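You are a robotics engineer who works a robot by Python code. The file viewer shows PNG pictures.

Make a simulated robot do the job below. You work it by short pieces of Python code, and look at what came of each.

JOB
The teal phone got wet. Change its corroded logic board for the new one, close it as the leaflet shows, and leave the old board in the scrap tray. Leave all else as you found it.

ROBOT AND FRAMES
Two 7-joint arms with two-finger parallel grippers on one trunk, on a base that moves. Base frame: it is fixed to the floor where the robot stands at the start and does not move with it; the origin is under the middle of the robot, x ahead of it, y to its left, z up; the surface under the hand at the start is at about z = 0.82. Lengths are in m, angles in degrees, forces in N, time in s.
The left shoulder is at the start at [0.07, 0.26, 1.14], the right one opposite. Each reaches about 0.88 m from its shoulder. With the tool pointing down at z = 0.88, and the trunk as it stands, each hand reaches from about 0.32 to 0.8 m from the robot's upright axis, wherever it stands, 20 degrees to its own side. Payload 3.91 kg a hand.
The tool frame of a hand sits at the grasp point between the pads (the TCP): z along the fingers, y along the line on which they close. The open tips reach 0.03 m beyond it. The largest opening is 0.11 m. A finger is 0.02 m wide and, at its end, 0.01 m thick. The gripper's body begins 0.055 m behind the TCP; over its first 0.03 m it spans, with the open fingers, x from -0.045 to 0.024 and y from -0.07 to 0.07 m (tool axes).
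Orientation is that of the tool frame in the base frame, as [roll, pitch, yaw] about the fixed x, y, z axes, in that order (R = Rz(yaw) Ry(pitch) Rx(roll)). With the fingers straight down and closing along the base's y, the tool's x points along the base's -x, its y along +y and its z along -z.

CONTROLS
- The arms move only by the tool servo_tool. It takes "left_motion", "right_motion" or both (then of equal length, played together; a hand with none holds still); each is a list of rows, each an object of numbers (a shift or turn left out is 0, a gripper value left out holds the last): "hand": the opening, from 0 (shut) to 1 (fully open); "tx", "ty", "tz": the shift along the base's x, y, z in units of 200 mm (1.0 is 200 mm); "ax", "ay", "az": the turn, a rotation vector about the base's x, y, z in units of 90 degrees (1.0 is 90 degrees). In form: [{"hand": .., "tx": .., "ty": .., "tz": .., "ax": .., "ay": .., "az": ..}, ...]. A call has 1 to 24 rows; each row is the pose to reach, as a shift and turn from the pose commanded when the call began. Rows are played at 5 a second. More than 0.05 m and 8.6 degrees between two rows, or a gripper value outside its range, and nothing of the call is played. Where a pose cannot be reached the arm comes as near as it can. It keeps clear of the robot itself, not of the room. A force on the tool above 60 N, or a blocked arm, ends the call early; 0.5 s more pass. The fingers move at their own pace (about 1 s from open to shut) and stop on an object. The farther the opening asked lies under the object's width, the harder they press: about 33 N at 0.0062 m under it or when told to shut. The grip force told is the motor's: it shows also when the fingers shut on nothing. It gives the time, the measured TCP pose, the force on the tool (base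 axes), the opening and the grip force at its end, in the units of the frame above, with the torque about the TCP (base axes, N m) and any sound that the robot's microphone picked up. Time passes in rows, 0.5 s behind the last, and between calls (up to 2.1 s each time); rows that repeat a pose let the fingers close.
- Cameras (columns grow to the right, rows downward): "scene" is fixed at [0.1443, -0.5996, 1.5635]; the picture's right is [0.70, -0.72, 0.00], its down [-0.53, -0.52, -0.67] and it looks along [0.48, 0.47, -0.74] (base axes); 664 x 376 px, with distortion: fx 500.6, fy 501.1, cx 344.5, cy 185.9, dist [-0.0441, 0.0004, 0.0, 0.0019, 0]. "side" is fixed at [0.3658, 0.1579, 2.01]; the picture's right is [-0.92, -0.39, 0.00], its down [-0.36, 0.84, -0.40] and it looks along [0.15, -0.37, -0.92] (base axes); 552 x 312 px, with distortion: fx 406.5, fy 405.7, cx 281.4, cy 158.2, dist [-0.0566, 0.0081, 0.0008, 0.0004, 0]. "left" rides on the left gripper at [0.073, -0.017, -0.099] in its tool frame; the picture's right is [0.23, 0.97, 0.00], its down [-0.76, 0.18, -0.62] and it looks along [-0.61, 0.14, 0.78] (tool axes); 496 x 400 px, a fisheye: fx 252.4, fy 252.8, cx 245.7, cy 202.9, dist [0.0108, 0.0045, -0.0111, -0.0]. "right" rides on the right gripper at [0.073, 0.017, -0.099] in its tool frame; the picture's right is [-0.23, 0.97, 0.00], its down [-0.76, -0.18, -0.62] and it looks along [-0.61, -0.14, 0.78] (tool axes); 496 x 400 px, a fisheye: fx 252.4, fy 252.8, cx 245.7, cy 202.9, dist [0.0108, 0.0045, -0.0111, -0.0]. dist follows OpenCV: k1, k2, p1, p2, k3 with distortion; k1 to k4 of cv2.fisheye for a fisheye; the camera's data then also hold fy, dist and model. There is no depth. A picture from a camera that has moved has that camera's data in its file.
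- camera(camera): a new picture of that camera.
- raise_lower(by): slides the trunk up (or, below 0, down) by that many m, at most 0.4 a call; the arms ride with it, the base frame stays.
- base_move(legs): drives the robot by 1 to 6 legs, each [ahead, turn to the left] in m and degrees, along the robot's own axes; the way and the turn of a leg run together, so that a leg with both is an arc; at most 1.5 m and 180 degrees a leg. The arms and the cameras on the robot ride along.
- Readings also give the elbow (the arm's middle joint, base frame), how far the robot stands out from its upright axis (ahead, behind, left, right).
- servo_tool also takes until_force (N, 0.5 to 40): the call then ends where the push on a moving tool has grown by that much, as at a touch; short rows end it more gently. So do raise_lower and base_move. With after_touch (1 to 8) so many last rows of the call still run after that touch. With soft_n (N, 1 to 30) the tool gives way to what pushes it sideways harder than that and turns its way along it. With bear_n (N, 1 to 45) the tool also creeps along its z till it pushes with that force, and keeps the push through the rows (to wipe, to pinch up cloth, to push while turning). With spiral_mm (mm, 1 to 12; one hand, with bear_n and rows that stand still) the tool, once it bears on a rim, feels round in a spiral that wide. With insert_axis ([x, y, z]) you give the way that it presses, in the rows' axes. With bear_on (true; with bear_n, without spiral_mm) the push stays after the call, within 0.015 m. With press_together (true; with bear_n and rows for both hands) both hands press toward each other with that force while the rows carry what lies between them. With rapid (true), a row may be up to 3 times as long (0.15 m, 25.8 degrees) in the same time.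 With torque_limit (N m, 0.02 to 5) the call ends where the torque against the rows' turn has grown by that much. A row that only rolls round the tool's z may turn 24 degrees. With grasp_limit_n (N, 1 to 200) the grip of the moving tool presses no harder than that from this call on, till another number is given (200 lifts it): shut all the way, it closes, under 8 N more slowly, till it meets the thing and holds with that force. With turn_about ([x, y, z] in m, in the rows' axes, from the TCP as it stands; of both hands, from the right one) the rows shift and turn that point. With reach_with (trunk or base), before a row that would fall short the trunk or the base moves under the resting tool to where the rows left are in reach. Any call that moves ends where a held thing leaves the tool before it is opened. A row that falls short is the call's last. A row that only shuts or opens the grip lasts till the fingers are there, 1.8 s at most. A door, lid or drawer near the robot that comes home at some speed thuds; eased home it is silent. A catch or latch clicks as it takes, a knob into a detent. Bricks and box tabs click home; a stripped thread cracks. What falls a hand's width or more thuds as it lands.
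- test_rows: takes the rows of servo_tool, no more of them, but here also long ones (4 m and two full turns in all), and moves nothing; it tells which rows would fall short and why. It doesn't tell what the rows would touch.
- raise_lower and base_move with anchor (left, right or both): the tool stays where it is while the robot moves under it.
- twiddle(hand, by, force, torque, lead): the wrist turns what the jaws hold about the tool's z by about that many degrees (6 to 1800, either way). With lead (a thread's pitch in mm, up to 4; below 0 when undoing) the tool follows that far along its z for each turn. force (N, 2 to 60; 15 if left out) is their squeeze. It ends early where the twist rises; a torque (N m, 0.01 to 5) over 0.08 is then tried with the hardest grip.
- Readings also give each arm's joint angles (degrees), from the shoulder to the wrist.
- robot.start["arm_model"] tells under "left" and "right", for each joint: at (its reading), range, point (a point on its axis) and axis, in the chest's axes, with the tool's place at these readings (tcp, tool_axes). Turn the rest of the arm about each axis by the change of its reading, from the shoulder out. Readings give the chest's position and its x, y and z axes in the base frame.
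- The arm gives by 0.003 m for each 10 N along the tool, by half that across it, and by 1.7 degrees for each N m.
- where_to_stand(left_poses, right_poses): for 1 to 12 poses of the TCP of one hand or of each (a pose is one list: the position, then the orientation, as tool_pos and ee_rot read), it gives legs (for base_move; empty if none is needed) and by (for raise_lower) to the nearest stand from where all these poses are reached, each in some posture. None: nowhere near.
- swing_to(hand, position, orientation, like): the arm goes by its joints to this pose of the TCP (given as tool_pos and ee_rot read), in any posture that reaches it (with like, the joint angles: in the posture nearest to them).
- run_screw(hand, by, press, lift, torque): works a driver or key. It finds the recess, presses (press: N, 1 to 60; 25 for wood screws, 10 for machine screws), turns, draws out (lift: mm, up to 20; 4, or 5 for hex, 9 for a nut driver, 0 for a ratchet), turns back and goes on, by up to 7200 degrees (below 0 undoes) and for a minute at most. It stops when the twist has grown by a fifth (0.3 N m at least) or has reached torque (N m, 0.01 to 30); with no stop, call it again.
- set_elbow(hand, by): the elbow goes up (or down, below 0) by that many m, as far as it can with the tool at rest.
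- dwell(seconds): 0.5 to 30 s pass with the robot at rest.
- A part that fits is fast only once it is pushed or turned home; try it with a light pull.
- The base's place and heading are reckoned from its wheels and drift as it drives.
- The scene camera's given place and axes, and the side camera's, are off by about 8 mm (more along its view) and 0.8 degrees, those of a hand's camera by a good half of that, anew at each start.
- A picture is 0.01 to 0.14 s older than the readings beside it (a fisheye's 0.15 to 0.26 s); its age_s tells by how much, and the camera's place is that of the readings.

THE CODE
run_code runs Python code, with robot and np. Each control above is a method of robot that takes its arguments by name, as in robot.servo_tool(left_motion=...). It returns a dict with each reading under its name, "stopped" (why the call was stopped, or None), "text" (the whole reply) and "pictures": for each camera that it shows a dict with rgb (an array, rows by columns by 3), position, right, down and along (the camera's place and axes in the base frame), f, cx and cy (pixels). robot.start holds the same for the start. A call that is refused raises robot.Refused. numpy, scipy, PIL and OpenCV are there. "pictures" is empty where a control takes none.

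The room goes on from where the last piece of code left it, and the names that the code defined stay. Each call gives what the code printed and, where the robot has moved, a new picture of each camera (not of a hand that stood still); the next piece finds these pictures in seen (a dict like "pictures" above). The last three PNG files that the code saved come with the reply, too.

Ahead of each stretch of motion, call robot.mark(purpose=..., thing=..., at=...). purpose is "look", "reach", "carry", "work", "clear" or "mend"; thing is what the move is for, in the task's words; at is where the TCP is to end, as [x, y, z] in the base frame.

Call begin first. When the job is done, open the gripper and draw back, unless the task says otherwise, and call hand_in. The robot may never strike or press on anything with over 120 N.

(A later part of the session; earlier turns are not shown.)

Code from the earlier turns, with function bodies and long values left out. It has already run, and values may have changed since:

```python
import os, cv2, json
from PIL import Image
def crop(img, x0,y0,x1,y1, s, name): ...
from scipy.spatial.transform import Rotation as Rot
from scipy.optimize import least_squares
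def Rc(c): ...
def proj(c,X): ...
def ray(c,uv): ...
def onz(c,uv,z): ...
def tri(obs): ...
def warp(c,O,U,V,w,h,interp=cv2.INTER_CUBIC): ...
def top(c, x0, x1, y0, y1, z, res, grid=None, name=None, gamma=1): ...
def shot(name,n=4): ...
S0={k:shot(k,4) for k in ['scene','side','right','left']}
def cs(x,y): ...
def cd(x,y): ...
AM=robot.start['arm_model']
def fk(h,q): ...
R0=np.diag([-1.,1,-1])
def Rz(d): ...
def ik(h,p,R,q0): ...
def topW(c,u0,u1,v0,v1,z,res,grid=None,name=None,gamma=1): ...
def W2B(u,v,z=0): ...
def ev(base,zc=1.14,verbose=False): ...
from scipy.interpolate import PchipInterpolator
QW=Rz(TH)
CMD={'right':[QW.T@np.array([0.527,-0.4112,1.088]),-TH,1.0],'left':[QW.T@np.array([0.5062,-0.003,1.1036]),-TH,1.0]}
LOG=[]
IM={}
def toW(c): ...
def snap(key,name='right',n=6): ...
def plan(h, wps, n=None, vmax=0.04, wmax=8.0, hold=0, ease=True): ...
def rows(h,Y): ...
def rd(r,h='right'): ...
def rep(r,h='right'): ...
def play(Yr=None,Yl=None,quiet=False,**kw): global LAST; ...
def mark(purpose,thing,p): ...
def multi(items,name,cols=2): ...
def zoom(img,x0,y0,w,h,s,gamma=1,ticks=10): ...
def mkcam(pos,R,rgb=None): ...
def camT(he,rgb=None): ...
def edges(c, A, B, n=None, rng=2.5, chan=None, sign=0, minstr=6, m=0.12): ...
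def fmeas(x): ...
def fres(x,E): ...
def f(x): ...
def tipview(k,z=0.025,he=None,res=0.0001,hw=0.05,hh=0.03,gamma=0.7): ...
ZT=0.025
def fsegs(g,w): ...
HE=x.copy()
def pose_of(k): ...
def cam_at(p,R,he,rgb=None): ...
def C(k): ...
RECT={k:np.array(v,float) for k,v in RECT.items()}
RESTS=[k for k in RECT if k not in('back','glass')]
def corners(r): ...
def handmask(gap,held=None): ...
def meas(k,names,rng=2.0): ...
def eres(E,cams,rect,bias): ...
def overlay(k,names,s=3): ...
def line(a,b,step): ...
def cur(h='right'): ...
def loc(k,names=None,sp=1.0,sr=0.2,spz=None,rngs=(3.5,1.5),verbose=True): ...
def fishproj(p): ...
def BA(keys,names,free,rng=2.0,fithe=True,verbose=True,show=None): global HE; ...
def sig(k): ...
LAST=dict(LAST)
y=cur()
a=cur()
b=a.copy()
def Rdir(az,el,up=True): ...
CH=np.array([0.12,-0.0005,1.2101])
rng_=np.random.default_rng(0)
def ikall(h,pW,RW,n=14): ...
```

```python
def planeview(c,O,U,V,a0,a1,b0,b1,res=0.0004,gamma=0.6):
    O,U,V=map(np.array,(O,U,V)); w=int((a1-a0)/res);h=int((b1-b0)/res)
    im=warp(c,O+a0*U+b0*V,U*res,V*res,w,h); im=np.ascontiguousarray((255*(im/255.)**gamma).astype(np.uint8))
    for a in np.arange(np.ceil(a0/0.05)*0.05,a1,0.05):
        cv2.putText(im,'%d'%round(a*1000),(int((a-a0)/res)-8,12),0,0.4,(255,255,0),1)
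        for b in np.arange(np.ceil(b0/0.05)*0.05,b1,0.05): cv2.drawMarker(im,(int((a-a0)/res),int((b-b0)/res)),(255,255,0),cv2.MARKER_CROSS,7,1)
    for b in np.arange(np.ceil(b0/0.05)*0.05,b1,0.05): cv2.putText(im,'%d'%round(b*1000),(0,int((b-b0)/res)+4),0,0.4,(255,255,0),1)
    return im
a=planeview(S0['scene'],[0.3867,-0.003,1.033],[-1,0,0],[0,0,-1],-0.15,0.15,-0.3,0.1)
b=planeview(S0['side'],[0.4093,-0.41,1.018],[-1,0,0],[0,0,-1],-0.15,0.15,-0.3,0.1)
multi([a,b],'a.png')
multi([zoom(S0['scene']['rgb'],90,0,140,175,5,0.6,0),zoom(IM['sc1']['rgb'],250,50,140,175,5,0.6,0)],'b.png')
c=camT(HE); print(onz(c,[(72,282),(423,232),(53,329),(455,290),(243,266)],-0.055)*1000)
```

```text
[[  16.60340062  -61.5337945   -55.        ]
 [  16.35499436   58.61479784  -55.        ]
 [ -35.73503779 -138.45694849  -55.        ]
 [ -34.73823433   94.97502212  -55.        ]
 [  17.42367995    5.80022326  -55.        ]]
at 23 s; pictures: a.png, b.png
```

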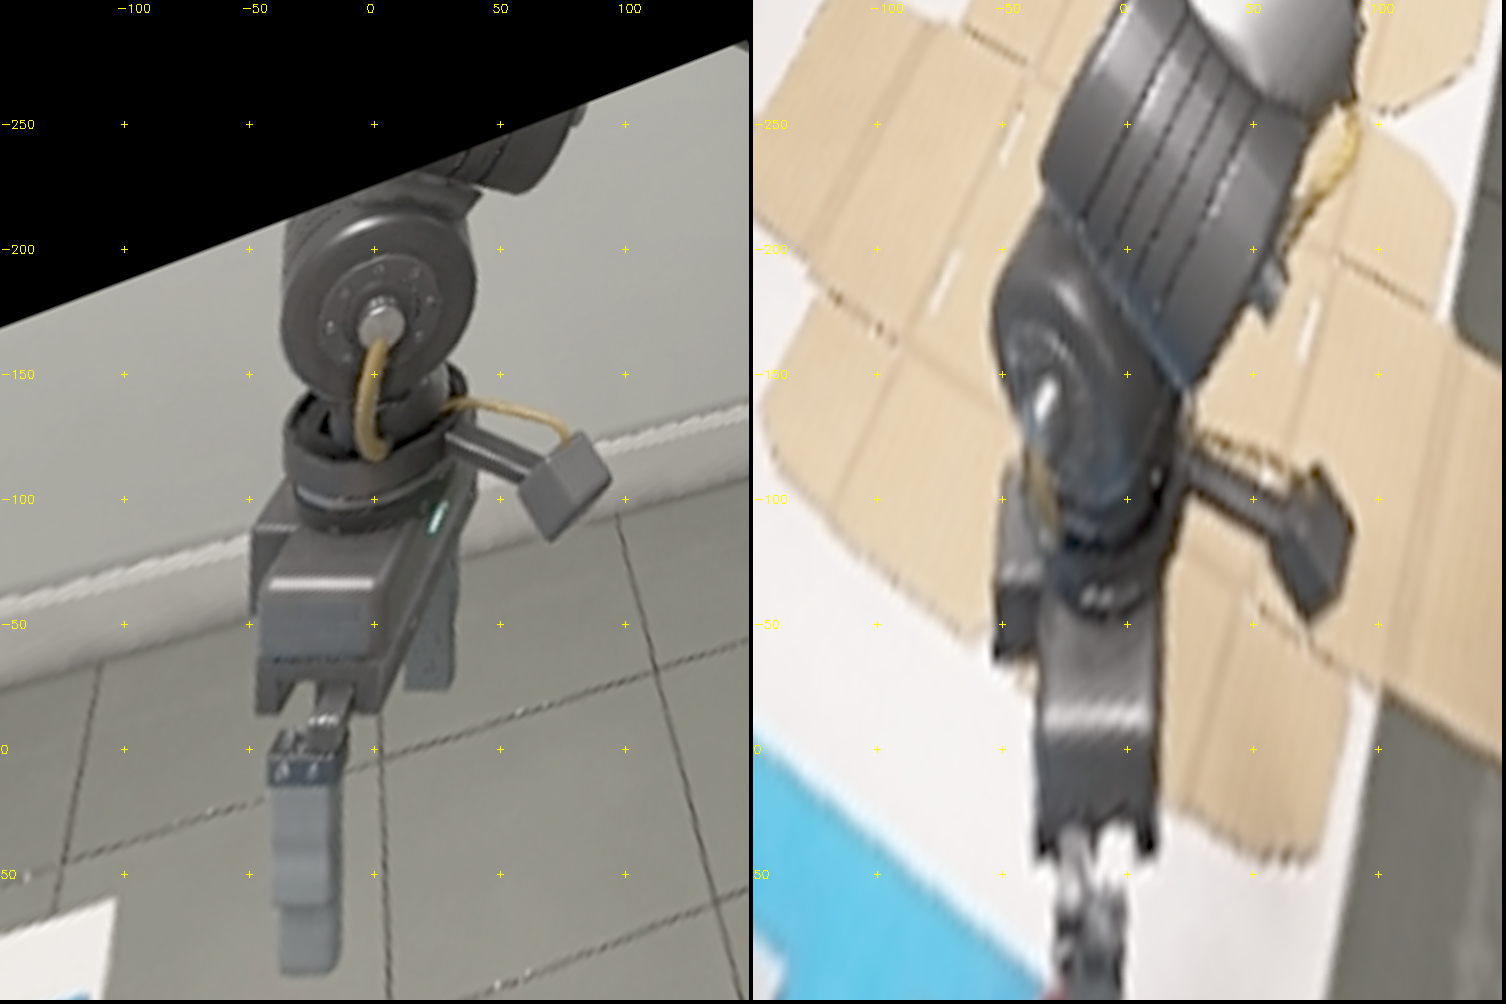

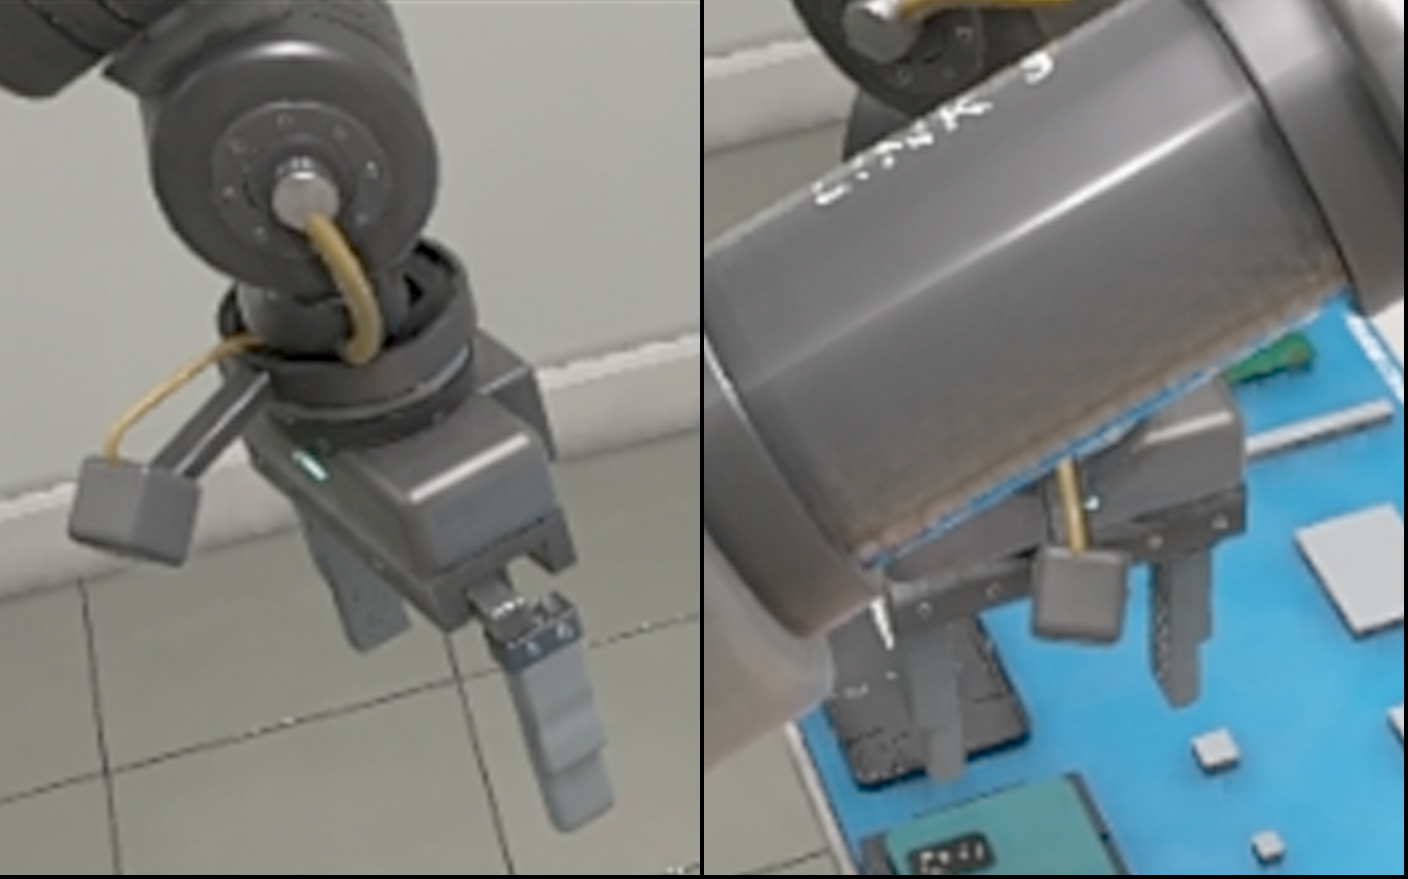

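```python
def hboxes(h,g):
    sy=1 if h=='right' else -1
    B=[(-.011,.011,g/2,g/2+.011,0.0,.025),(-.011,.011,-g/2-.011,-g/2,0.0,.025),(-.012,.012,g/2,g/2+.017,-.055,0.002),(-.012,.012,-g/2-.017,-g/2,-.055,0.002),
       (-.024,.024,-.058,.058,-.105,-.055),(-.046,-.024,-.028,.028,-.103,-.065),(-.037,.037,-.037,.037,-.14,-.105),(-.05,.05,-.05,.05,-.24,-.14),
       (.060,.098,sy*.018-.018,sy*.018+.018,-.126,-.088),(.03,.065,sy*.012-.008,sy*.012+.008,-.135,-.105)]
    return np.array(B)
def bpts(B,st=0.008):
    P_=[]
    for b in B:
        ax=[np.linspace(b[2*i],b[2*i+1],max(2,int((b[2*i+1]-b[2*i])/st)+1)) for i in range(3)]
        G=np.stack(np.meshgrid(*ax),-1).reshape(-1,3); on=np.zeros(len(G),bool)
        for i in range(3): on|=(G[:,i]==ax[i][0])|(G[:,i]==ax[i][-1])
        P_.append(G[on])
    return np.vstack(P_)
def hdist(pl,Rl,gl,pr,Rr,gr):
    X=(bpts(hboxes('left',gl))@Rl.T+pl-pr)@Rr; d=1
    for b in hboxes('right',gr):
        q=np.abs(X-(b[0::2]+b[1::2])/2)-(b[1::2]-b[0::2])/2
        d=min(d,(np.linalg.norm(np.maximum(q,0),axis=1)+np.minimum(q.max(1),0)).min())
    return d*1000
def leftpose(u,v,z,az,el,up=True):
    R=Rdir(az,el,up); xd=R[:,0]*(1 if up else -1)
    return np.array([u,v,z])+xd*0.0096-R[:,2]*ZT, R     # (u,v,z): lower edge of the tips
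RP=[((0.5035,0.0385,0.8785),90,0.04),((0.52,0.035,0.875),90,0.08),((0.52,0.035,0.875),180,0.06),((0.53,0.012,0.875),90,0.06),((0.50,0.04,0.875),180,0.03),((0.52,-0.075,0.875),90,0.075)]
for up in (True,False):
  for az in (-10,-20,-30):
    for el in (15,25):
        p,R=leftpose(0.508,-0.022,0.8535,az,el,up)
        sol=ikall('left',p,R,6); b=max(sol,key=lambda s:s[1]) if sol else None
        print(up,az,el,[round(hdist(p,R,0,np.array(a),Rz(y)@R0,g)) for a,y,g in RP],None if b is None else (b[0].round(),round(b[1]),b[2].round(2)))
```

```text
True -10 15 [12, 12, 0, 1, 9, 28] (array([-10., -14., -73., 101.,  46., -22., 154.]), 9, array([0.07, 0.18, 0.85]))
True -10 25 [-2, 2, -1, 1, 5, 22] (array([  59.,  -19., -111.,  104.,  -43.,  -98.,  -42.]), 4, array([0.4 , 0.29, 1.02]))
True -20 15 [4, 3, -1, -2, 5, 31] (array([-12., -12., -63., 107.,  26., -28., 155.]), 11, array([0.06, 0.19, 0.85]))
True -20 25 [-10, -4, 0, -3, -4, 28] (array([  74.,  -22., -123.,  109.,  -31.,  -87.,  -39.]), 1, array([0.44, 0.29, 1.1 ]))
True -30 15 [-6, -2, -1, -5, 0, 35] (array([  40.,   -3., -117.,  106.,   60.,  -48., -160.]), 12, array([0.31, 0.36, 0.91]))
True -30 25 [-17, -8, 0, -8, -14, 33] (array([  47.,   -5., -117.,  110.,   52.,  -63., -150.]), 18, array([0.34, 0.36, 0.95]))
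False -10 15 [5, 12, 0, 1, 9, 28] (array([ -1., -12., -83., 100.,  58., -26., -20.]), 11, array([0.12, 0.21, 0.85]))
False -10 25 [-2, 2, -1, 1, -2, 20] (array([ -1., -17., -81., 102.,  64., -38., -31.]), 6, array([0.13, 0.18, 0.86]))
False -20 15 [3, 3, -1, -2, 5, 31] (array([  7.,  -5., -86., 105.,  49., -35., -11.]), 18, array([0.15, 0.27, 0.84]))
False -20 25 [-9, -4, 0, -3, -2, 28] (array([ 11.,  -9., -87., 107.,  58., -50., -18.]), 14, array([0.17, 0.26, 0.85]))
False -30 15 [-2, -2, -1, -5, 0, 35] (array([  6.,  -1., -76., 109.,  26., -37.,  -4.]), 22, array([0.13, 0.3 , 0.84]))
False -30 25 [-12, -10, 0, -8, -6, 33] (array([ 19.,  -2., -87., 111.,  37., -55.,   2.]), 21, array([0.21, 0.32, 0.85]))
at 23 s; pictures: none, as the robot has not moved
```

```python
RP=[((0.5035,0.0385,0.8785),90,0.04),((0.521,0.035,0.875),90,0.08),((0.521,0.035,0.873),180,0.055),((0.535,0.012,0.875),90,0.06),((0.50,0.04,0.875),180,0.03),((0.549,-0.02,0.875),90,0.025),((0.521,-0.075,0.875),90,0.075)]
for up in (True,False):
  for az,el in ((-10,15),(-20,15),(-20,20),(-30,15)):
    for v in (-0.036,):
        p,R=leftpose(0.510,v,0.8535,az,el,up)
        sol=ikall('left',p,R,8)
        print(up,az,el,[round(hdist(p,R,0,np.array(a),Rz(y)@R0,g)) for a,y,g in RP],[(b[0].round().astype(int).tolist(),round(b[1])) for b in sol])
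multi([top(C('r2'),0.47,0.58,-0.06,0.08,0.847,0.00018,0.01,gamma=0.5),top(C('r1'),0.47,0.58,-0.11,0.03,0.847,0.00018,0.01,gamma=0.5),top(C('r0'),0.47,0.58,-0.11,0.03,0.847,0.00018,0.01,gamma=0.5),top(C('r0'),0.47,0.58,-0.06,0.08,0.847,0.00018,0.01,gamma=0.5)],'a.png')
```

```text
True -10 15 [10, 11, 14, 15, 20, 2, 14] []
True -20 15 [1, -1, 10, 9, 10, 1, 17] [([37, -13, -122, 98, 82, -51, -172], 0)]
True -20 20 [-6, -6, 9, 9, 3, 0, 17] [([40, -15, -123, 100, 84, -60, -172], 0)]
True -30 15 [-8, -7, 6, 4, 0, 0, 21] [([40, -5, -118, 104, 60, -48, -159], 13), ([-13, -12, -53, 107, 5, -34, 160], 11)]
False -10 15 [11, 11, 14, 15, 16, 2, 14] [([-1, -14, -84, 97, 58, -26, -20], 9)]
False -20 15 [1, -1, 10, 9, 10, 1, 17] [([21, -8, -102, 101, 64, -41, -2], 15)]
False -20 20 [-3, -6, 9, 9, 3, 0, 17] [([9, -9, -87, 104, 54, -42, -14], 14)]
False -30 15 [-8, -7, 6, 4, 7, 0, 21] [([12, -2, -84, 106, 33, -38, 0], 21)]
at 23 s; pictures: a.png
```

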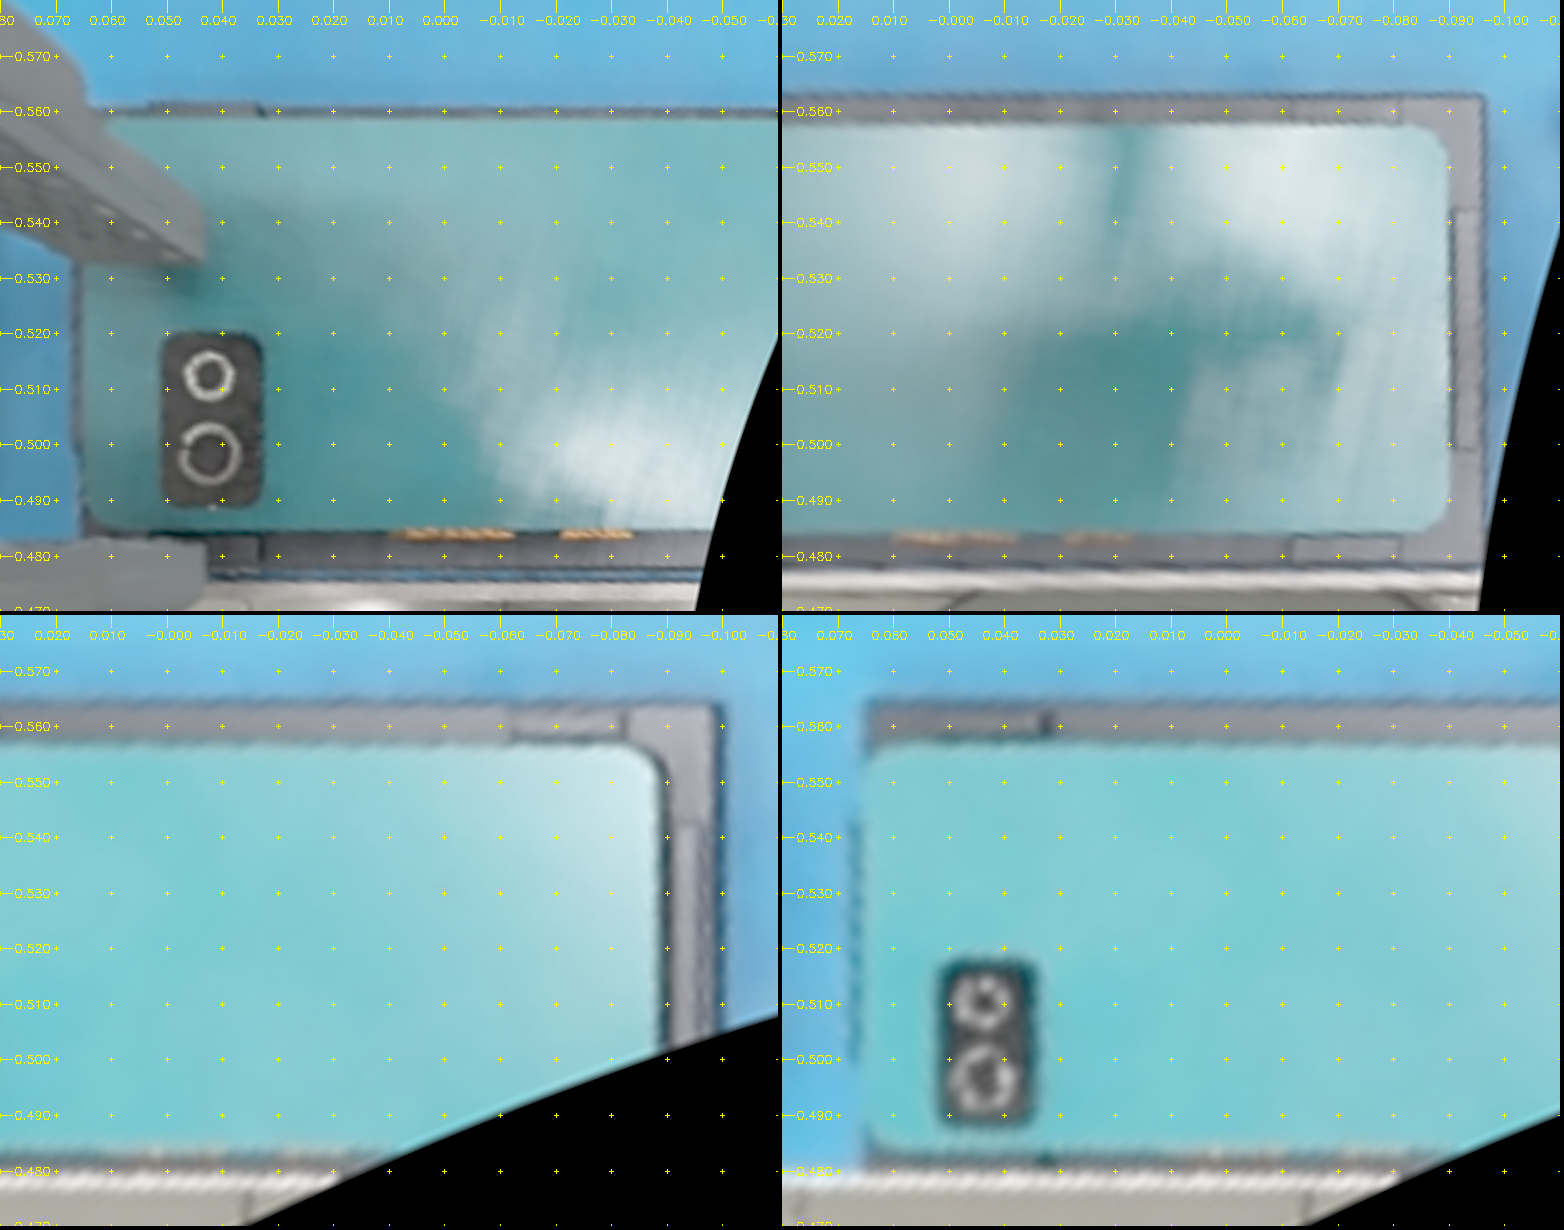

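```python
from scipy.spatial.transform import Slerp
CL=[CMD['left'][0].copy(),Rz(CMD['left'][1])@R0,0.11]
def planL(wps,n=None,vmax=0.04,wmax=7.5,hold=0,ease=True):
    # wps: (p,R,gap)
    K=[CL]+[[np.array(w[0],float),w[1],w[2]] for w in wps]
    rv=np.array([Rot.from_matrix(k[1]@CL[1].T).as_rotvec() for k in K]); A=np.c_[np.array([k[0] for k in K]),rv,[k[2] for k in K]]
    d=np.diff(A,axis=0); seg=np.maximum.reduce([np.linalg.norm(d[:,:3],axis=1)/vmax,np.degrees(np.linalg.norm(d[:,3:6],axis=1))/wmax,np.full(len(d),0.5)])
    s=np.r_[0,np.cumsum(seg)]; f=PchipInterpolator(s,A,axis=0); N=n or max(1,int(np.ceil(s[-1]*1.15)))
    while True:
        t=np.linspace(0,1,N+1)
        if ease and N>3: t=t-0.3*np.sin(2*np.pi*t)/(2*np.pi)
        Y=f(t*s[-1]); dd=np.diff(Y,axis=0)
        if np.linalg.norm(dd[:,:3],axis=1).max()<0.049 and np.degrees(np.linalg.norm(dd[:,3:6],axis=1)).max()<8.5: break
        N+=1
    out=[(y[:3],Rot.from_rotvec(y[3:6]).as_matrix()@CL[1],y[6]) for y in Y[1:]]
    return out+[out[-1]]*hold
def rowsL(Y):
    out=[]
    for p,R,g in Y:
        t=QW@(p-CL[0])/0.2; a=QW@Rot.from_matrix(R@CL[1].T).as_rotvec()/(np.pi/2)
        out.append(dict(hand=float(np.clip(g/0.11,0,1)),tx=float(t[0]),ty=float(t[1]),tz=float(t[2]),ax=float(a[0]),ay=float(a[1]),az=float(a[2])))
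    return out
def repL(r):
    p=QW.T@np.array(r['left_tool_pos']); R=QW.T@Rot.from_euler('xyz',r['left_ee_rot'],degrees=True).as_matrix()
    print('L t',r['time_s'],'W',(p*1000).round(1),'cmd',(CL[0]*1000).round(1),'rot err',np.degrees(Rot.from_matrix(R@CL[1].T).as_rotvec()).round(1),'F',(QW.T@np.array(r['left_wrist_force'])).round(1),'gap',r['left_finger_gap'],'q',r['left_joint angles'],'elbow',(QW.T@np.array(r['left_elbow'])).round(2))
def rep(r,h='right'):
    p,e,F=rd(r,h)
    print(h[0],'t',r['time_s'],'W',np.round(p*1000,1),'cmd',np.round(CMD[h][0]*1000,1),round(CMD[h][1],1),'rot',np.round(e,1),'F',np.round(F,1),'T',r[h+'_ft_torque'],'gap',r[h+'_finger_gap'],'grip',r[h+'_gripper_force'])
def play(Yr=None,Yl=None,**kw):
    global LAST,CL
    if Yr is not None and Yl is not None:
        N=max(len(Yr),len(Yl)); Yr=np.vstack([Yr]+[Yr[-1:]]*(N-len(Yr))); Yl=list(Yl)+[Yl[-1]]*(N-len(Yl))
    N=len(Yr if Yr is not None else Yl)
    for i in range(0,N,24):
        a={}
        if Yr is not None: a['right_motion']=rows('right',Yr[i:i+24])
        if Yl is not None: a['left_motion']=rowsL(Yl[i:i+24])
        r=robot.servo_tool(**a,**kw)
        if Yr is not None: y=Yr[i:i+24][-1]; CMD['right']=[y[:3].copy(),float(y[3]),float(y[4]/0.11)]
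        if Yl is not None: y=Yl[i:i+24][-1]; CL=[y[0].copy(),y[1].copy(),y[2]]
        LAST={k:v for k,v in r.items() if k!='pictures'}
        LOG.append((cur(),list(CL),LAST))
        if Yr is not None: rep(r,'right')
        if Yl is not None: repL(r)
        known=('time_s','left_','right_','trunk','robot x','stands','chest','right joints','left joints')
        for l in r['text'].split('\n'):
            if not l.startswith(known) or 'mean' in l: print('   >',l)
        if r['stopped']: print('STOPPED'); break
    return r
pH,RH=leftpose(0.508,-0.036,0.8535,-12,15,False); print(pH)
pre=pH+np.array([-0.06,0.013,0.03])
Rm=Rdir(-5,45,False)
YL=planL([(np.array([0.40,0.17,0.96]),Rm,0.03),(pre,RH,0.0)],hold=1)
print(len(YL)); print(robot.test_rows(left_motion=rowsL(YL))['text'])
pr=cur()
print([round(hdist(p,R,g,pr[:3],Rz(90)@R0,0.03)) for p,R,g in YL])
```

```text
[ 0.48680992 -0.03149591  0.86924336]
15
left hand would fall short: row 1, 2, 3, 4, 5, 6, 7, 8, 9, 10, 11, 12, 13, 14, 15 (row 1: joint 4 at its end (1 is at the shoulder); short by 0.006 m and 2.0 degrees; the last pose is in reach with the trunk moved by 0.05 m; with reach_with the robot looks for a place from which the rows are in reach)
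[211, 199, 184, 163, 140, 116, 96, 74, 45, 16, 14, 19, 22, 32, 32]
at 23 s; pictures: scene, side
```

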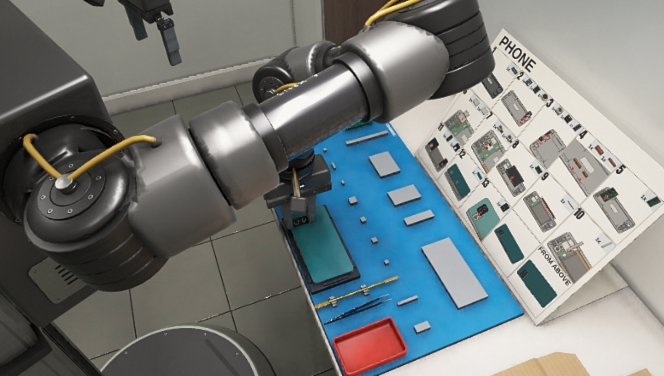

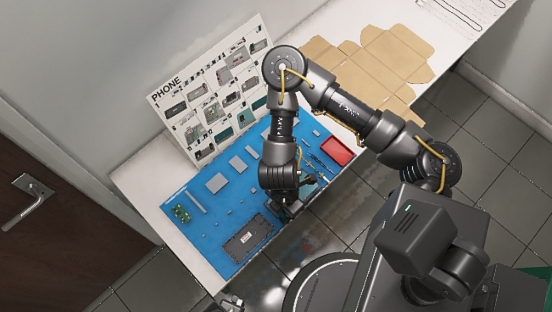

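```python
def tl(wps,show=True):
    Y=planL(wps)
    if len(Y)>24: Y=[Y[i] for i in np.linspace(0,len(Y)-1,24).round().astype(int)]
    t=robot.test_rows(left_motion=rowsL(Y))['text']
    if show: print(len(Y),t)
    return t
w1=(np.array([0.40,0.27,0.95]),Rdir(10,80,False),0.06)
for az,el in ((-12,15),(-20,15),(-30,15),(-45,20)):
    p,R=leftpose(0.508,-0.036,0.8535,az,el,False)
    print(az,el); tl([w1,(np.array([0.42,0.12,0.90]),Rdir(az-10,40,False),0.0),(p+np.array([-0.04,0.01,0.02]),R,0),(p,R,0)])
print('w1'); tl([w1])
```

```text
-12 15
22 left hand would fall short: row 13, 14, 15, 16, 17, 18, 19, 20, 21, 22 (row 13: joint 2, 4, 5 at its end (1 is at the shoulder); short by 0.017 m and 6.0 degrees; the last pose is in reach with the trunk moved by -0.65 m; with reach_with the robot looks for a place from which the rows are in reach)
-20 15
23 left hand would fall short: row 15, 16, 17, 18, 19, 20, 21, 22, 23 (row 15: joint 2, 4, 5 at its end (1 is at the shoulder); short by 0.018 m and 5.0 degrees; the last pose is in reach with the trunk moved by 0.05 m; with reach_with the robot looks for a place from which the rows are in reach)
-30 15
24 left hand would fall short: row 13, 14, 15, 16, 17, 18, 19, 20, 21, 22, 23, 24 (row 13: joint 4, 5, 7 at its end (1 is at the shoulder); short by 0.016 m and 9.0 degrees; another posture of the arm reaches the last pose; with reach_with the robot looks for a place from which the rows are in reach)
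-45 20
24 left hand would fall short: row 12, 13, 14, 15, 16, 17, 18, 19, 20, 21, 22, 23, 24 (row 12: joint 4, 5, 7 at its end (1 is at the shoulder); short by 0.011 m and 8.0 degrees; another posture of the arm reaches the last pose; with reach_with the robot looks for a place from which the rows are in reach)
w1
5 every row is in reach
at 23 s; pictures: scene, side
```

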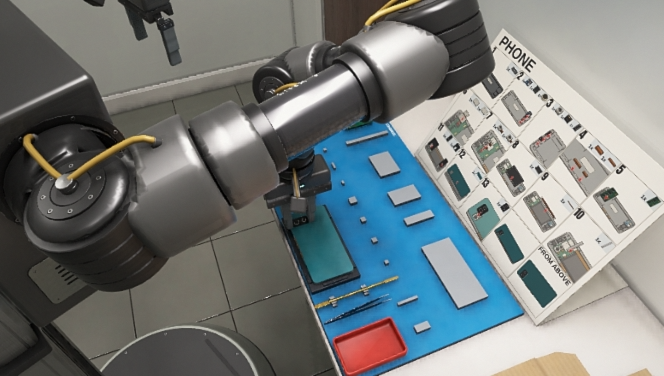

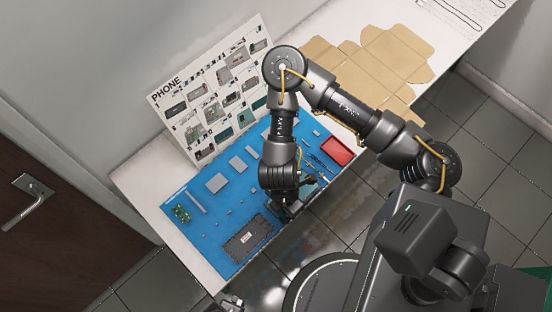

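```python
pH,RH=leftpose(0.510,0.058,0.8535,-90,25,True); print(pH)
pre=pH+np.array([0,0.022,0.016])
print(ikall('left',pH,RH,6))
YL=planL([(pre,RH,0.0)],hold=2)
print(len(YL)); print(robot.test_rows(left_motion=rowsL(YL+[(pH,RH,0)]))['text'])
pr=cur()
print([round(hdist(p,R,g,pr[:3],Rz(90)@R0,0.03)) for p,R,g in YL+[(pH,RH,0)]])
print([round(1000*(bpts(hboxes('left',g))@R.T+p)[:,2].min()) for p,R,g in YL+[(pH,RH,0)]])
```

```text
[0.51       0.07660056 0.87276601]
[(array([  65.82182817,   13.64733393,  -98.12770226,   95.05103134,  -25.39100687,   15.2667797 , -127.10864962]), np.float64(36.647333929970884), array([0.36584298, 0.49918542, 1.05254992]))]
16
every row is in reach
[208, 194, 179, 163, 144, 126, 108, 85, 65, 48, 39, 39, 33, 20, 20, 20, -1]
[1043, 1030, 1016, 1001, 985, 968, 951, 935, 920, 907, 896, 886, 877, 868, 868, 868, 852]
at 23 s; pictures: scene, side
```

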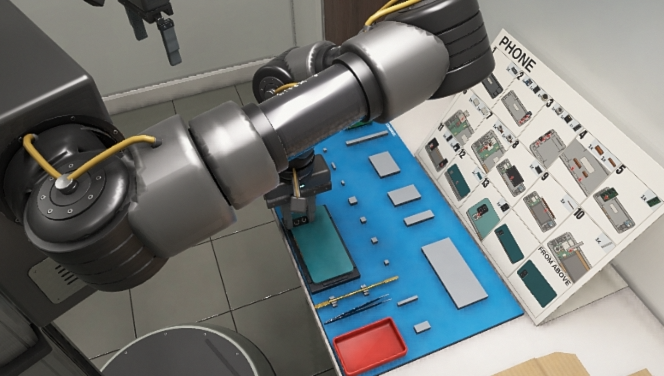

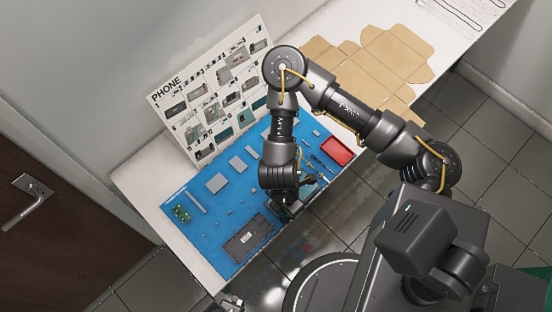

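```python
pH,RH=leftpose(0.504,0.059,0.8535,-90,23,True)
pre=pH+np.array([0,0.02,0.014])
YL=planL([(pre,RH,0.0)],hold=2)
a=cur(); b=a.copy(); b[2]=0.8772
mark('reach','teal phone (hold it down)',pH)
r=play(line(a,b,0.0006),YL)
c=snap('g5'); IM['g5']['held']=(-0.05,0.01,-0.016,0.016); loc('g5',RESTS,spz=3)
cl=snap('l2','left')
multi([zoom(c['rgb'],130,100,230,190,3.5,0.7,0),zoom(cl['rgb'],130,60,230,190,3.5,0.7,0)],'a.png')
```

```text
r t 26.6 W [507.1  42.1 878. ] cmd [503.4  39.2 877.2] 90.0 rot [-0.   0.2 89.8] F [ 0.5 -0.3  0.8] T [0.0, 0.0, -0.01] gap 0.0298 grip 32.9
L t 26.6 W [504.6  98.2 885.1] cmd [504.   98.3 886.1] rot err [ 0.1 -0.2 -0. ] F [0.4 0.6 0.2] gap 0.0 q [64.8, 17.5, -95.7, 97.4, -26.6, 17.3, -128.7] elbow [0.35 0.52 1.05]
   > left_mean force: [-0.06, -0.32, -0.47]
   > right_mean force: [0.13, 0.08, 0.23]
g5 d [ 0.52 -0.34  1.46 -0.01  0.15  0.04] sd [0.14 0.15 0.23 0.06 0.05 0.04] n 177 mad 0.05 tip [503.86  38.85 853.66]
at 27 s; pictures: scene, left, side, a.png
```

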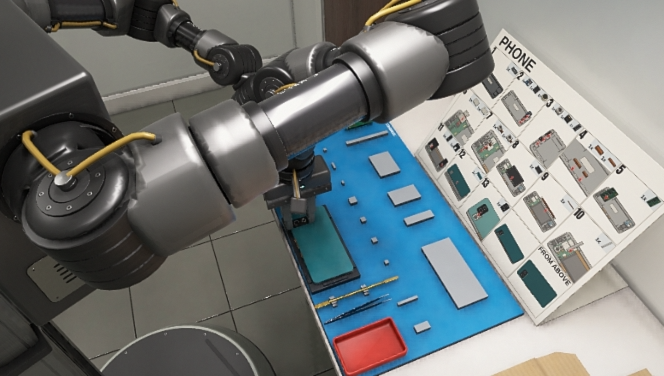

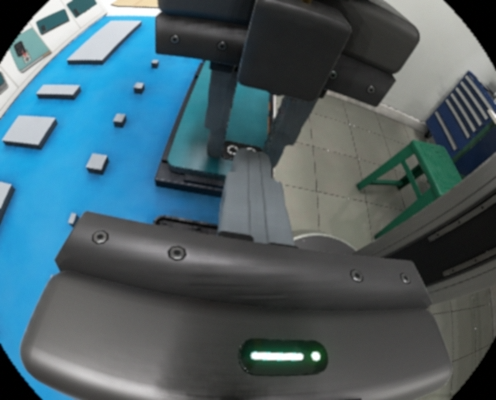

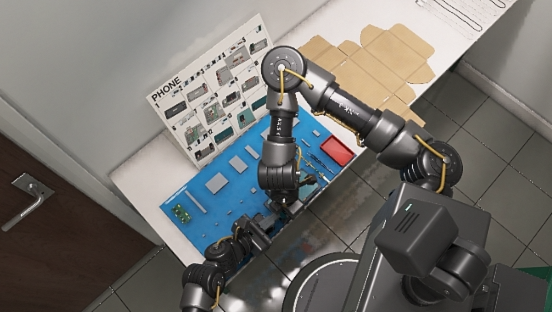

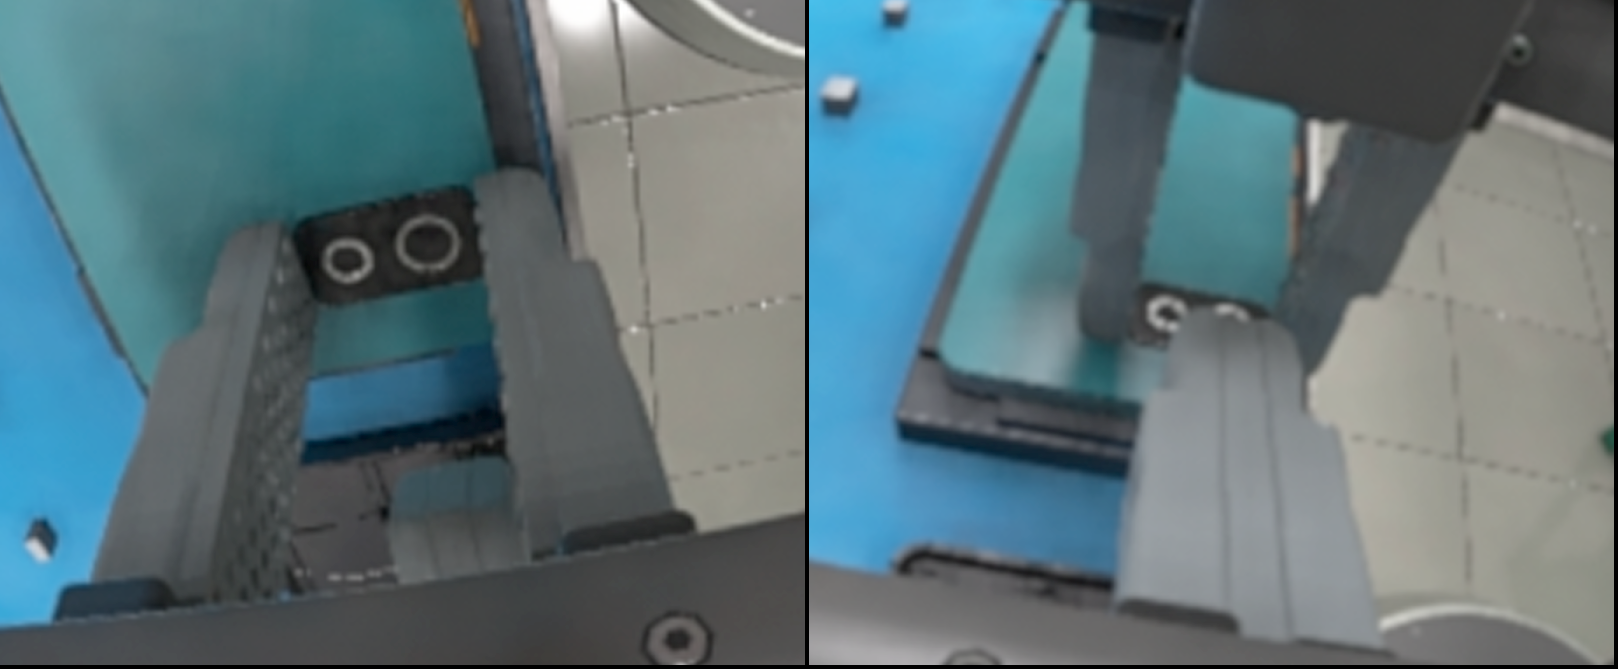

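```python
c=C('g5')
for z in (0.864,0.867,0.870): print(z,(onz(c,(261.4,232.6),z)*1000).round(1),(onz(c,(262.9,244.9),z+0.0177)*1000).round(1))
RnL=Rot.from_matrix(np.array([[0.2274,0.9738,0],[-0.7610,0.1777,-0.6240],[-0.6077,0.1419,0.7814]])).as_matrix(); tnL=np.array([0.073,-0.017,-0.099])
def camTL(he,rgb=None): return mkcam(tnL+he[:3]/1000, RnL@Rot.from_rotvec(np.radians(he[3:6])).as_matrix().T,rgb)
def fresL(x,E):
    c=camTL(x); out=[]
    for g,j,t,uv,nn in E:
        A,B=map(np.array,fsegs(g,0.0192)[j]); out.append(((proj(c,A+t[:,None]*(B-A))-uv)*nn).sum(1))
    return out
x=np.zeros(6)
for rng in (8,5,3,1.5):
    E=[]
    for im in (IM['l0']['rgb'],IM['l1']['rgb']):
        for j,(A,B) in enumerate(fsegs(0.11,0.0192)):
            t,uv,nn,st=edges(camTL(x,im),A,B,rng=rng,minstr=10)
            if len(t): E.append((0.11,j,t,uv,nn))
    s=least_squares(lambda x:np.r_[np.concatenate(fresL(x,E))/0.3,x[:3]/4,x[3:6]/0.45],x,loss='soft_l1'); x=s.x; print(x.round(2),np.median(np.abs(np.concatenate(fresL(x,E)))))
HEL=x
def camL_at(p,R,rgb=None):
    c=camTL(HEL); return mkcam(p+R@c['position'],Rc(c)@R.T,rgb)
IM['l2']['cmdL']=list(CL); DPL={}
def CLc(k):
    p,R,g=IM[k]['cmdL']; d=DPL.get(k,np.zeros(6)); return camL_at(p+d[:3]/1000,Rot.from_rotvec(np.radians(d[3:])).as_matrix()@R,IM[k]['rgb'])
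def locL(k,names,rngs=(7,4,2,1.5),sp=3,sr=0.3):
    p,R,g=IM[k]['cmdL']
    for rng in rngs:
        c=CLc(k); E=[]
        for nm in names:
            cs_=corners(RECT[nm])
            for j in range(4):
                A,B=cs_[j],cs_[(j+1)%4]; mid=(A+B)/2; inw=proj(c,mid+0.01*(np.mean(cs_,0)-mid))-proj(c,mid); d=proj(c,mid+0.01*(B-A))-proj(c,mid)
                sg=np.sign(-d[1]*inw[0]+d[0]*inw[1]); t,uv,nn,st=edges(c,A,B,rng=rng,chan=(1,0,0),sign=sg,minstr=8,m=0)
                if len(t): E.append((k,nm,j,t,uv,nn*sg))
        f=lambda d:np.r_[np.concatenate(eres(E,{k:camL_at(p+d[:3]/1000,Rot.from_rotvec(np.radians(d[3:])).as_matrix()@R)},RECT,0.2))/0.3,d[:3]/sp,d[3:]/sr]
        s=least_squares(f,DPL.get(k,np.zeros(6)),loss='soft_l1'); DPL[k]=s.x
    print(k,'d',s.x.round(2),'sd',np.sqrt(np.diag(np.linalg.inv(s.jac.T@s.jac))).round(2),len(s.fun),(np.median(np.abs(s.fun))*0.3).round(2))
locL('l2',['R_cover','R_low','R_up','s4','s3','s2','s1'])
c=CLc('l2')
Image.fromarray(planeview(c,[0.5208,0.0627,0.8535],[-1,0,0],[0,0,-1],-0.05,0.02,-0.012,0.032,res=0.00005,gamma=0.6)).save('a.png')
```

```text
0.864 [501.1  78.9 864. ] [499.6  71.  881.7]
0.867 [500.7  75.9 867. ] [499.1  67.8 884.7]
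0.87 [500.3  73.  870. ] [498.6  64.5 887.7]
[-2.28 -1.86 -7.51 -0.13  0.89  0.29] 0.1023844579502371
[-2.34 -1.4  -7.97  0.03  0.99  0.34] 0.07791947475536863
[-2.4  -1.44 -7.97  0.01  1.02  0.34] 0.07045170486902927
[-2.36 -1.44 -7.93  0.01  1.    0.35] 0.0684535580448581
l2 d [-1.14 -2.65  2.19  0.04 -0.07 -0.15] sd [0.18 0.2  0.37 0.04 0.06 0.04] 265 0.18
at 27 s; pictures: a.png
```

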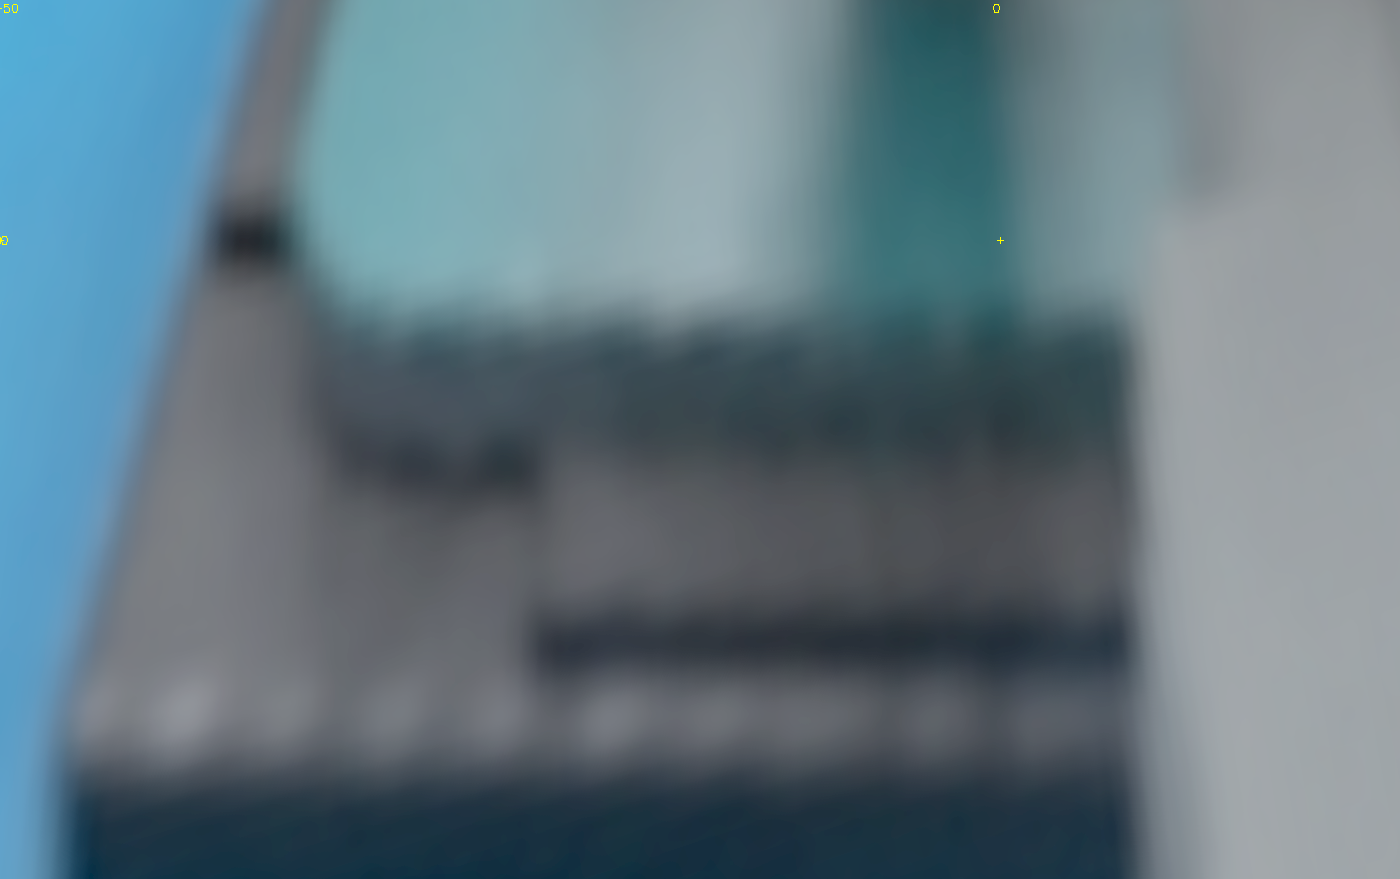

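```python
def lineL(a,b,step,R=None,g=None):
    a=np.array(a);b=np.array(b);n=max(1,int(np.ceil(np.linalg.norm(b-a)/step-1e-6)))
    return [(a+(b-a)*t,CL[1] if R is None else R,CL[2] if g is None else g) for t in np.linspace(0,1,n+1)[1:]]
p0=CL[0].copy(); p1=p0+np.array([0.003,-0.0152,-0.010]); p2=p1+[0,0,-0.010]
YL=lineL(p0,p1,0.005)+lineL(p1,p2,0.001)+lineL(p2,p2+[0,0,-0.0026],0.0013)+[(p2+[0,0,-0.0026],CL[1],0)]*2
mark('work','teal phone (hold it down)',p1+[0,0,-0.005])
r=play(None,YL,until_force=2.5,after_touch=4)
c=snap('g6'); IM['g6']['held']=(-0.05,0.01,-0.016,0.016); loc('g6',RESTS,spz=3)
cl=snap('l3','left')
multi([zoom(c['rgb'],130,100,230,190,3.5,0.7,0),zoom(cl['rgb'],130,60,230,190,3.5,0.7,0)],'a.png')
```

```text
L t 30.8 W [506.9  81.6 868.7] cmd [507.   83.1 863.5] rot err [-0.3 -0.3 -0.2] F [0.7 0.4 4.2] gap 0.0 q [63.1, 15.0, -96.5, 94.1, -25.7, 17.3, -130.4] elbow [0.35 0.5  1.04]
   > a touch in row 14; it went on from row 15
g6 d [ 0.5  -0.38  1.26 -0.03  0.09  0.04] sd [0.14 0.15 0.22 0.06 0.05 0.04] n 177 mad 0.04 tip [503.86  38.81 853.46]
at 31 s; pictures: scene, left, side, a.png
```

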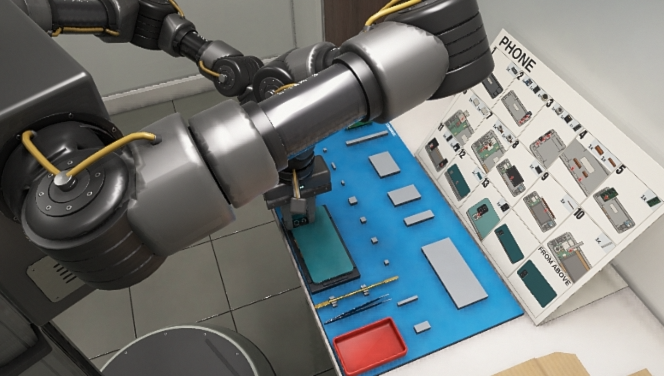

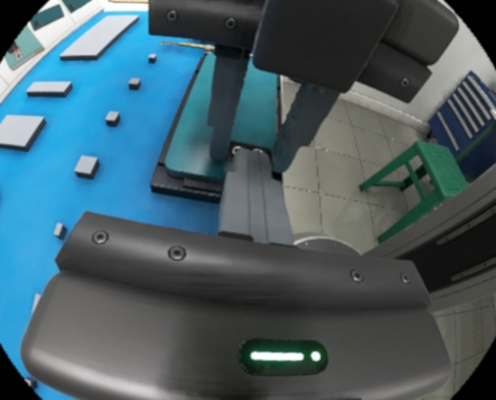

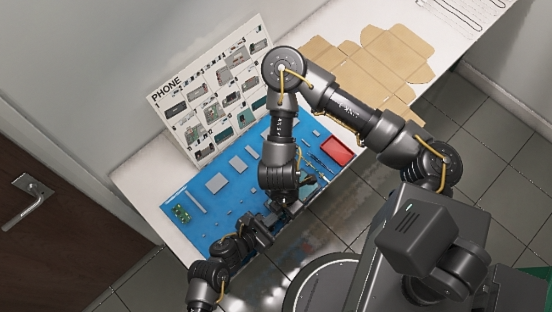

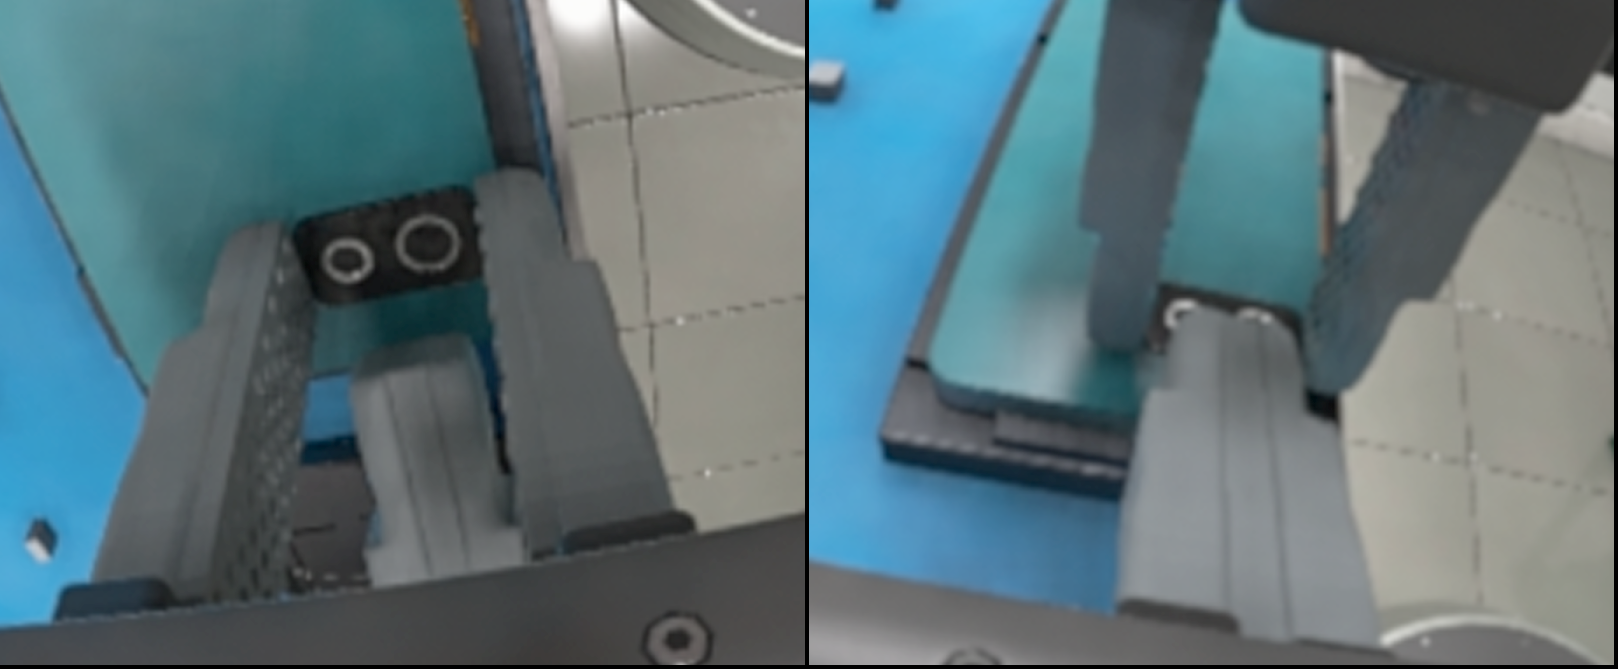

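```python
CL[0][2]=0.8650
p0=CL[0].copy(); YL=lineL(p0,p0+[0,0,-0.003],0.0015); YL+=[YL[-1]]*2
r=play(None,YL)
a=cur(); b=a.copy(); b[2]+=0.003
mark('work','camera glass of the teal phone',[a[0],a[1],0.895])
r=play(np.vstack([line(a,b,0.001),[b,b]])); repL(r)
```

```text
L t 31.7 W [508.5  82.4 868.7] cmd [507.   83.1 862. ] rot err [-0.7 -0.4 -0.3] F [-0.2  0.1 12. ] gap 0.0 q [62.8, 14.9, -96.5, 93.7, -25.4, 17.7, -130.7] elbow [0.35 0.5  1.04]
   > left_mean force: [-0.36, 0.15, 11.29]
   > right_mean force: [1.14, 0.19, -0.5]
r t 33.0 W [506.5  41.4 881.8] cmd [503.4  39.2 880.2] 90.0 rot [-0.   0.2 89.8] F [-0.2  0.2  0.4] T [0.01, -0.04, -0.03] gap 0.0 grip 25.6
   > left_mean force: [0.73, 0.21, 11.1]
   > right_mean force: [0.29, 0.1, 0.17]
   > stopped in row 5 (right hand): the held thing left the tool; the commanded pose is now the measured one
STOPPED
L t 33.0 W [508.9  83.1 867.9] cmd [507.   83.1 862. ] rot err [-0.9 -0.4 -0.1] F [-0.2  0.5  2.3] gap 0.0 q [62.8, 14.9, -96.4, 93.7, -25.4, 17.8, -130.7] elbow [0.35 0.5  1.04]
at 33 s; pictures: scene, right, side
```

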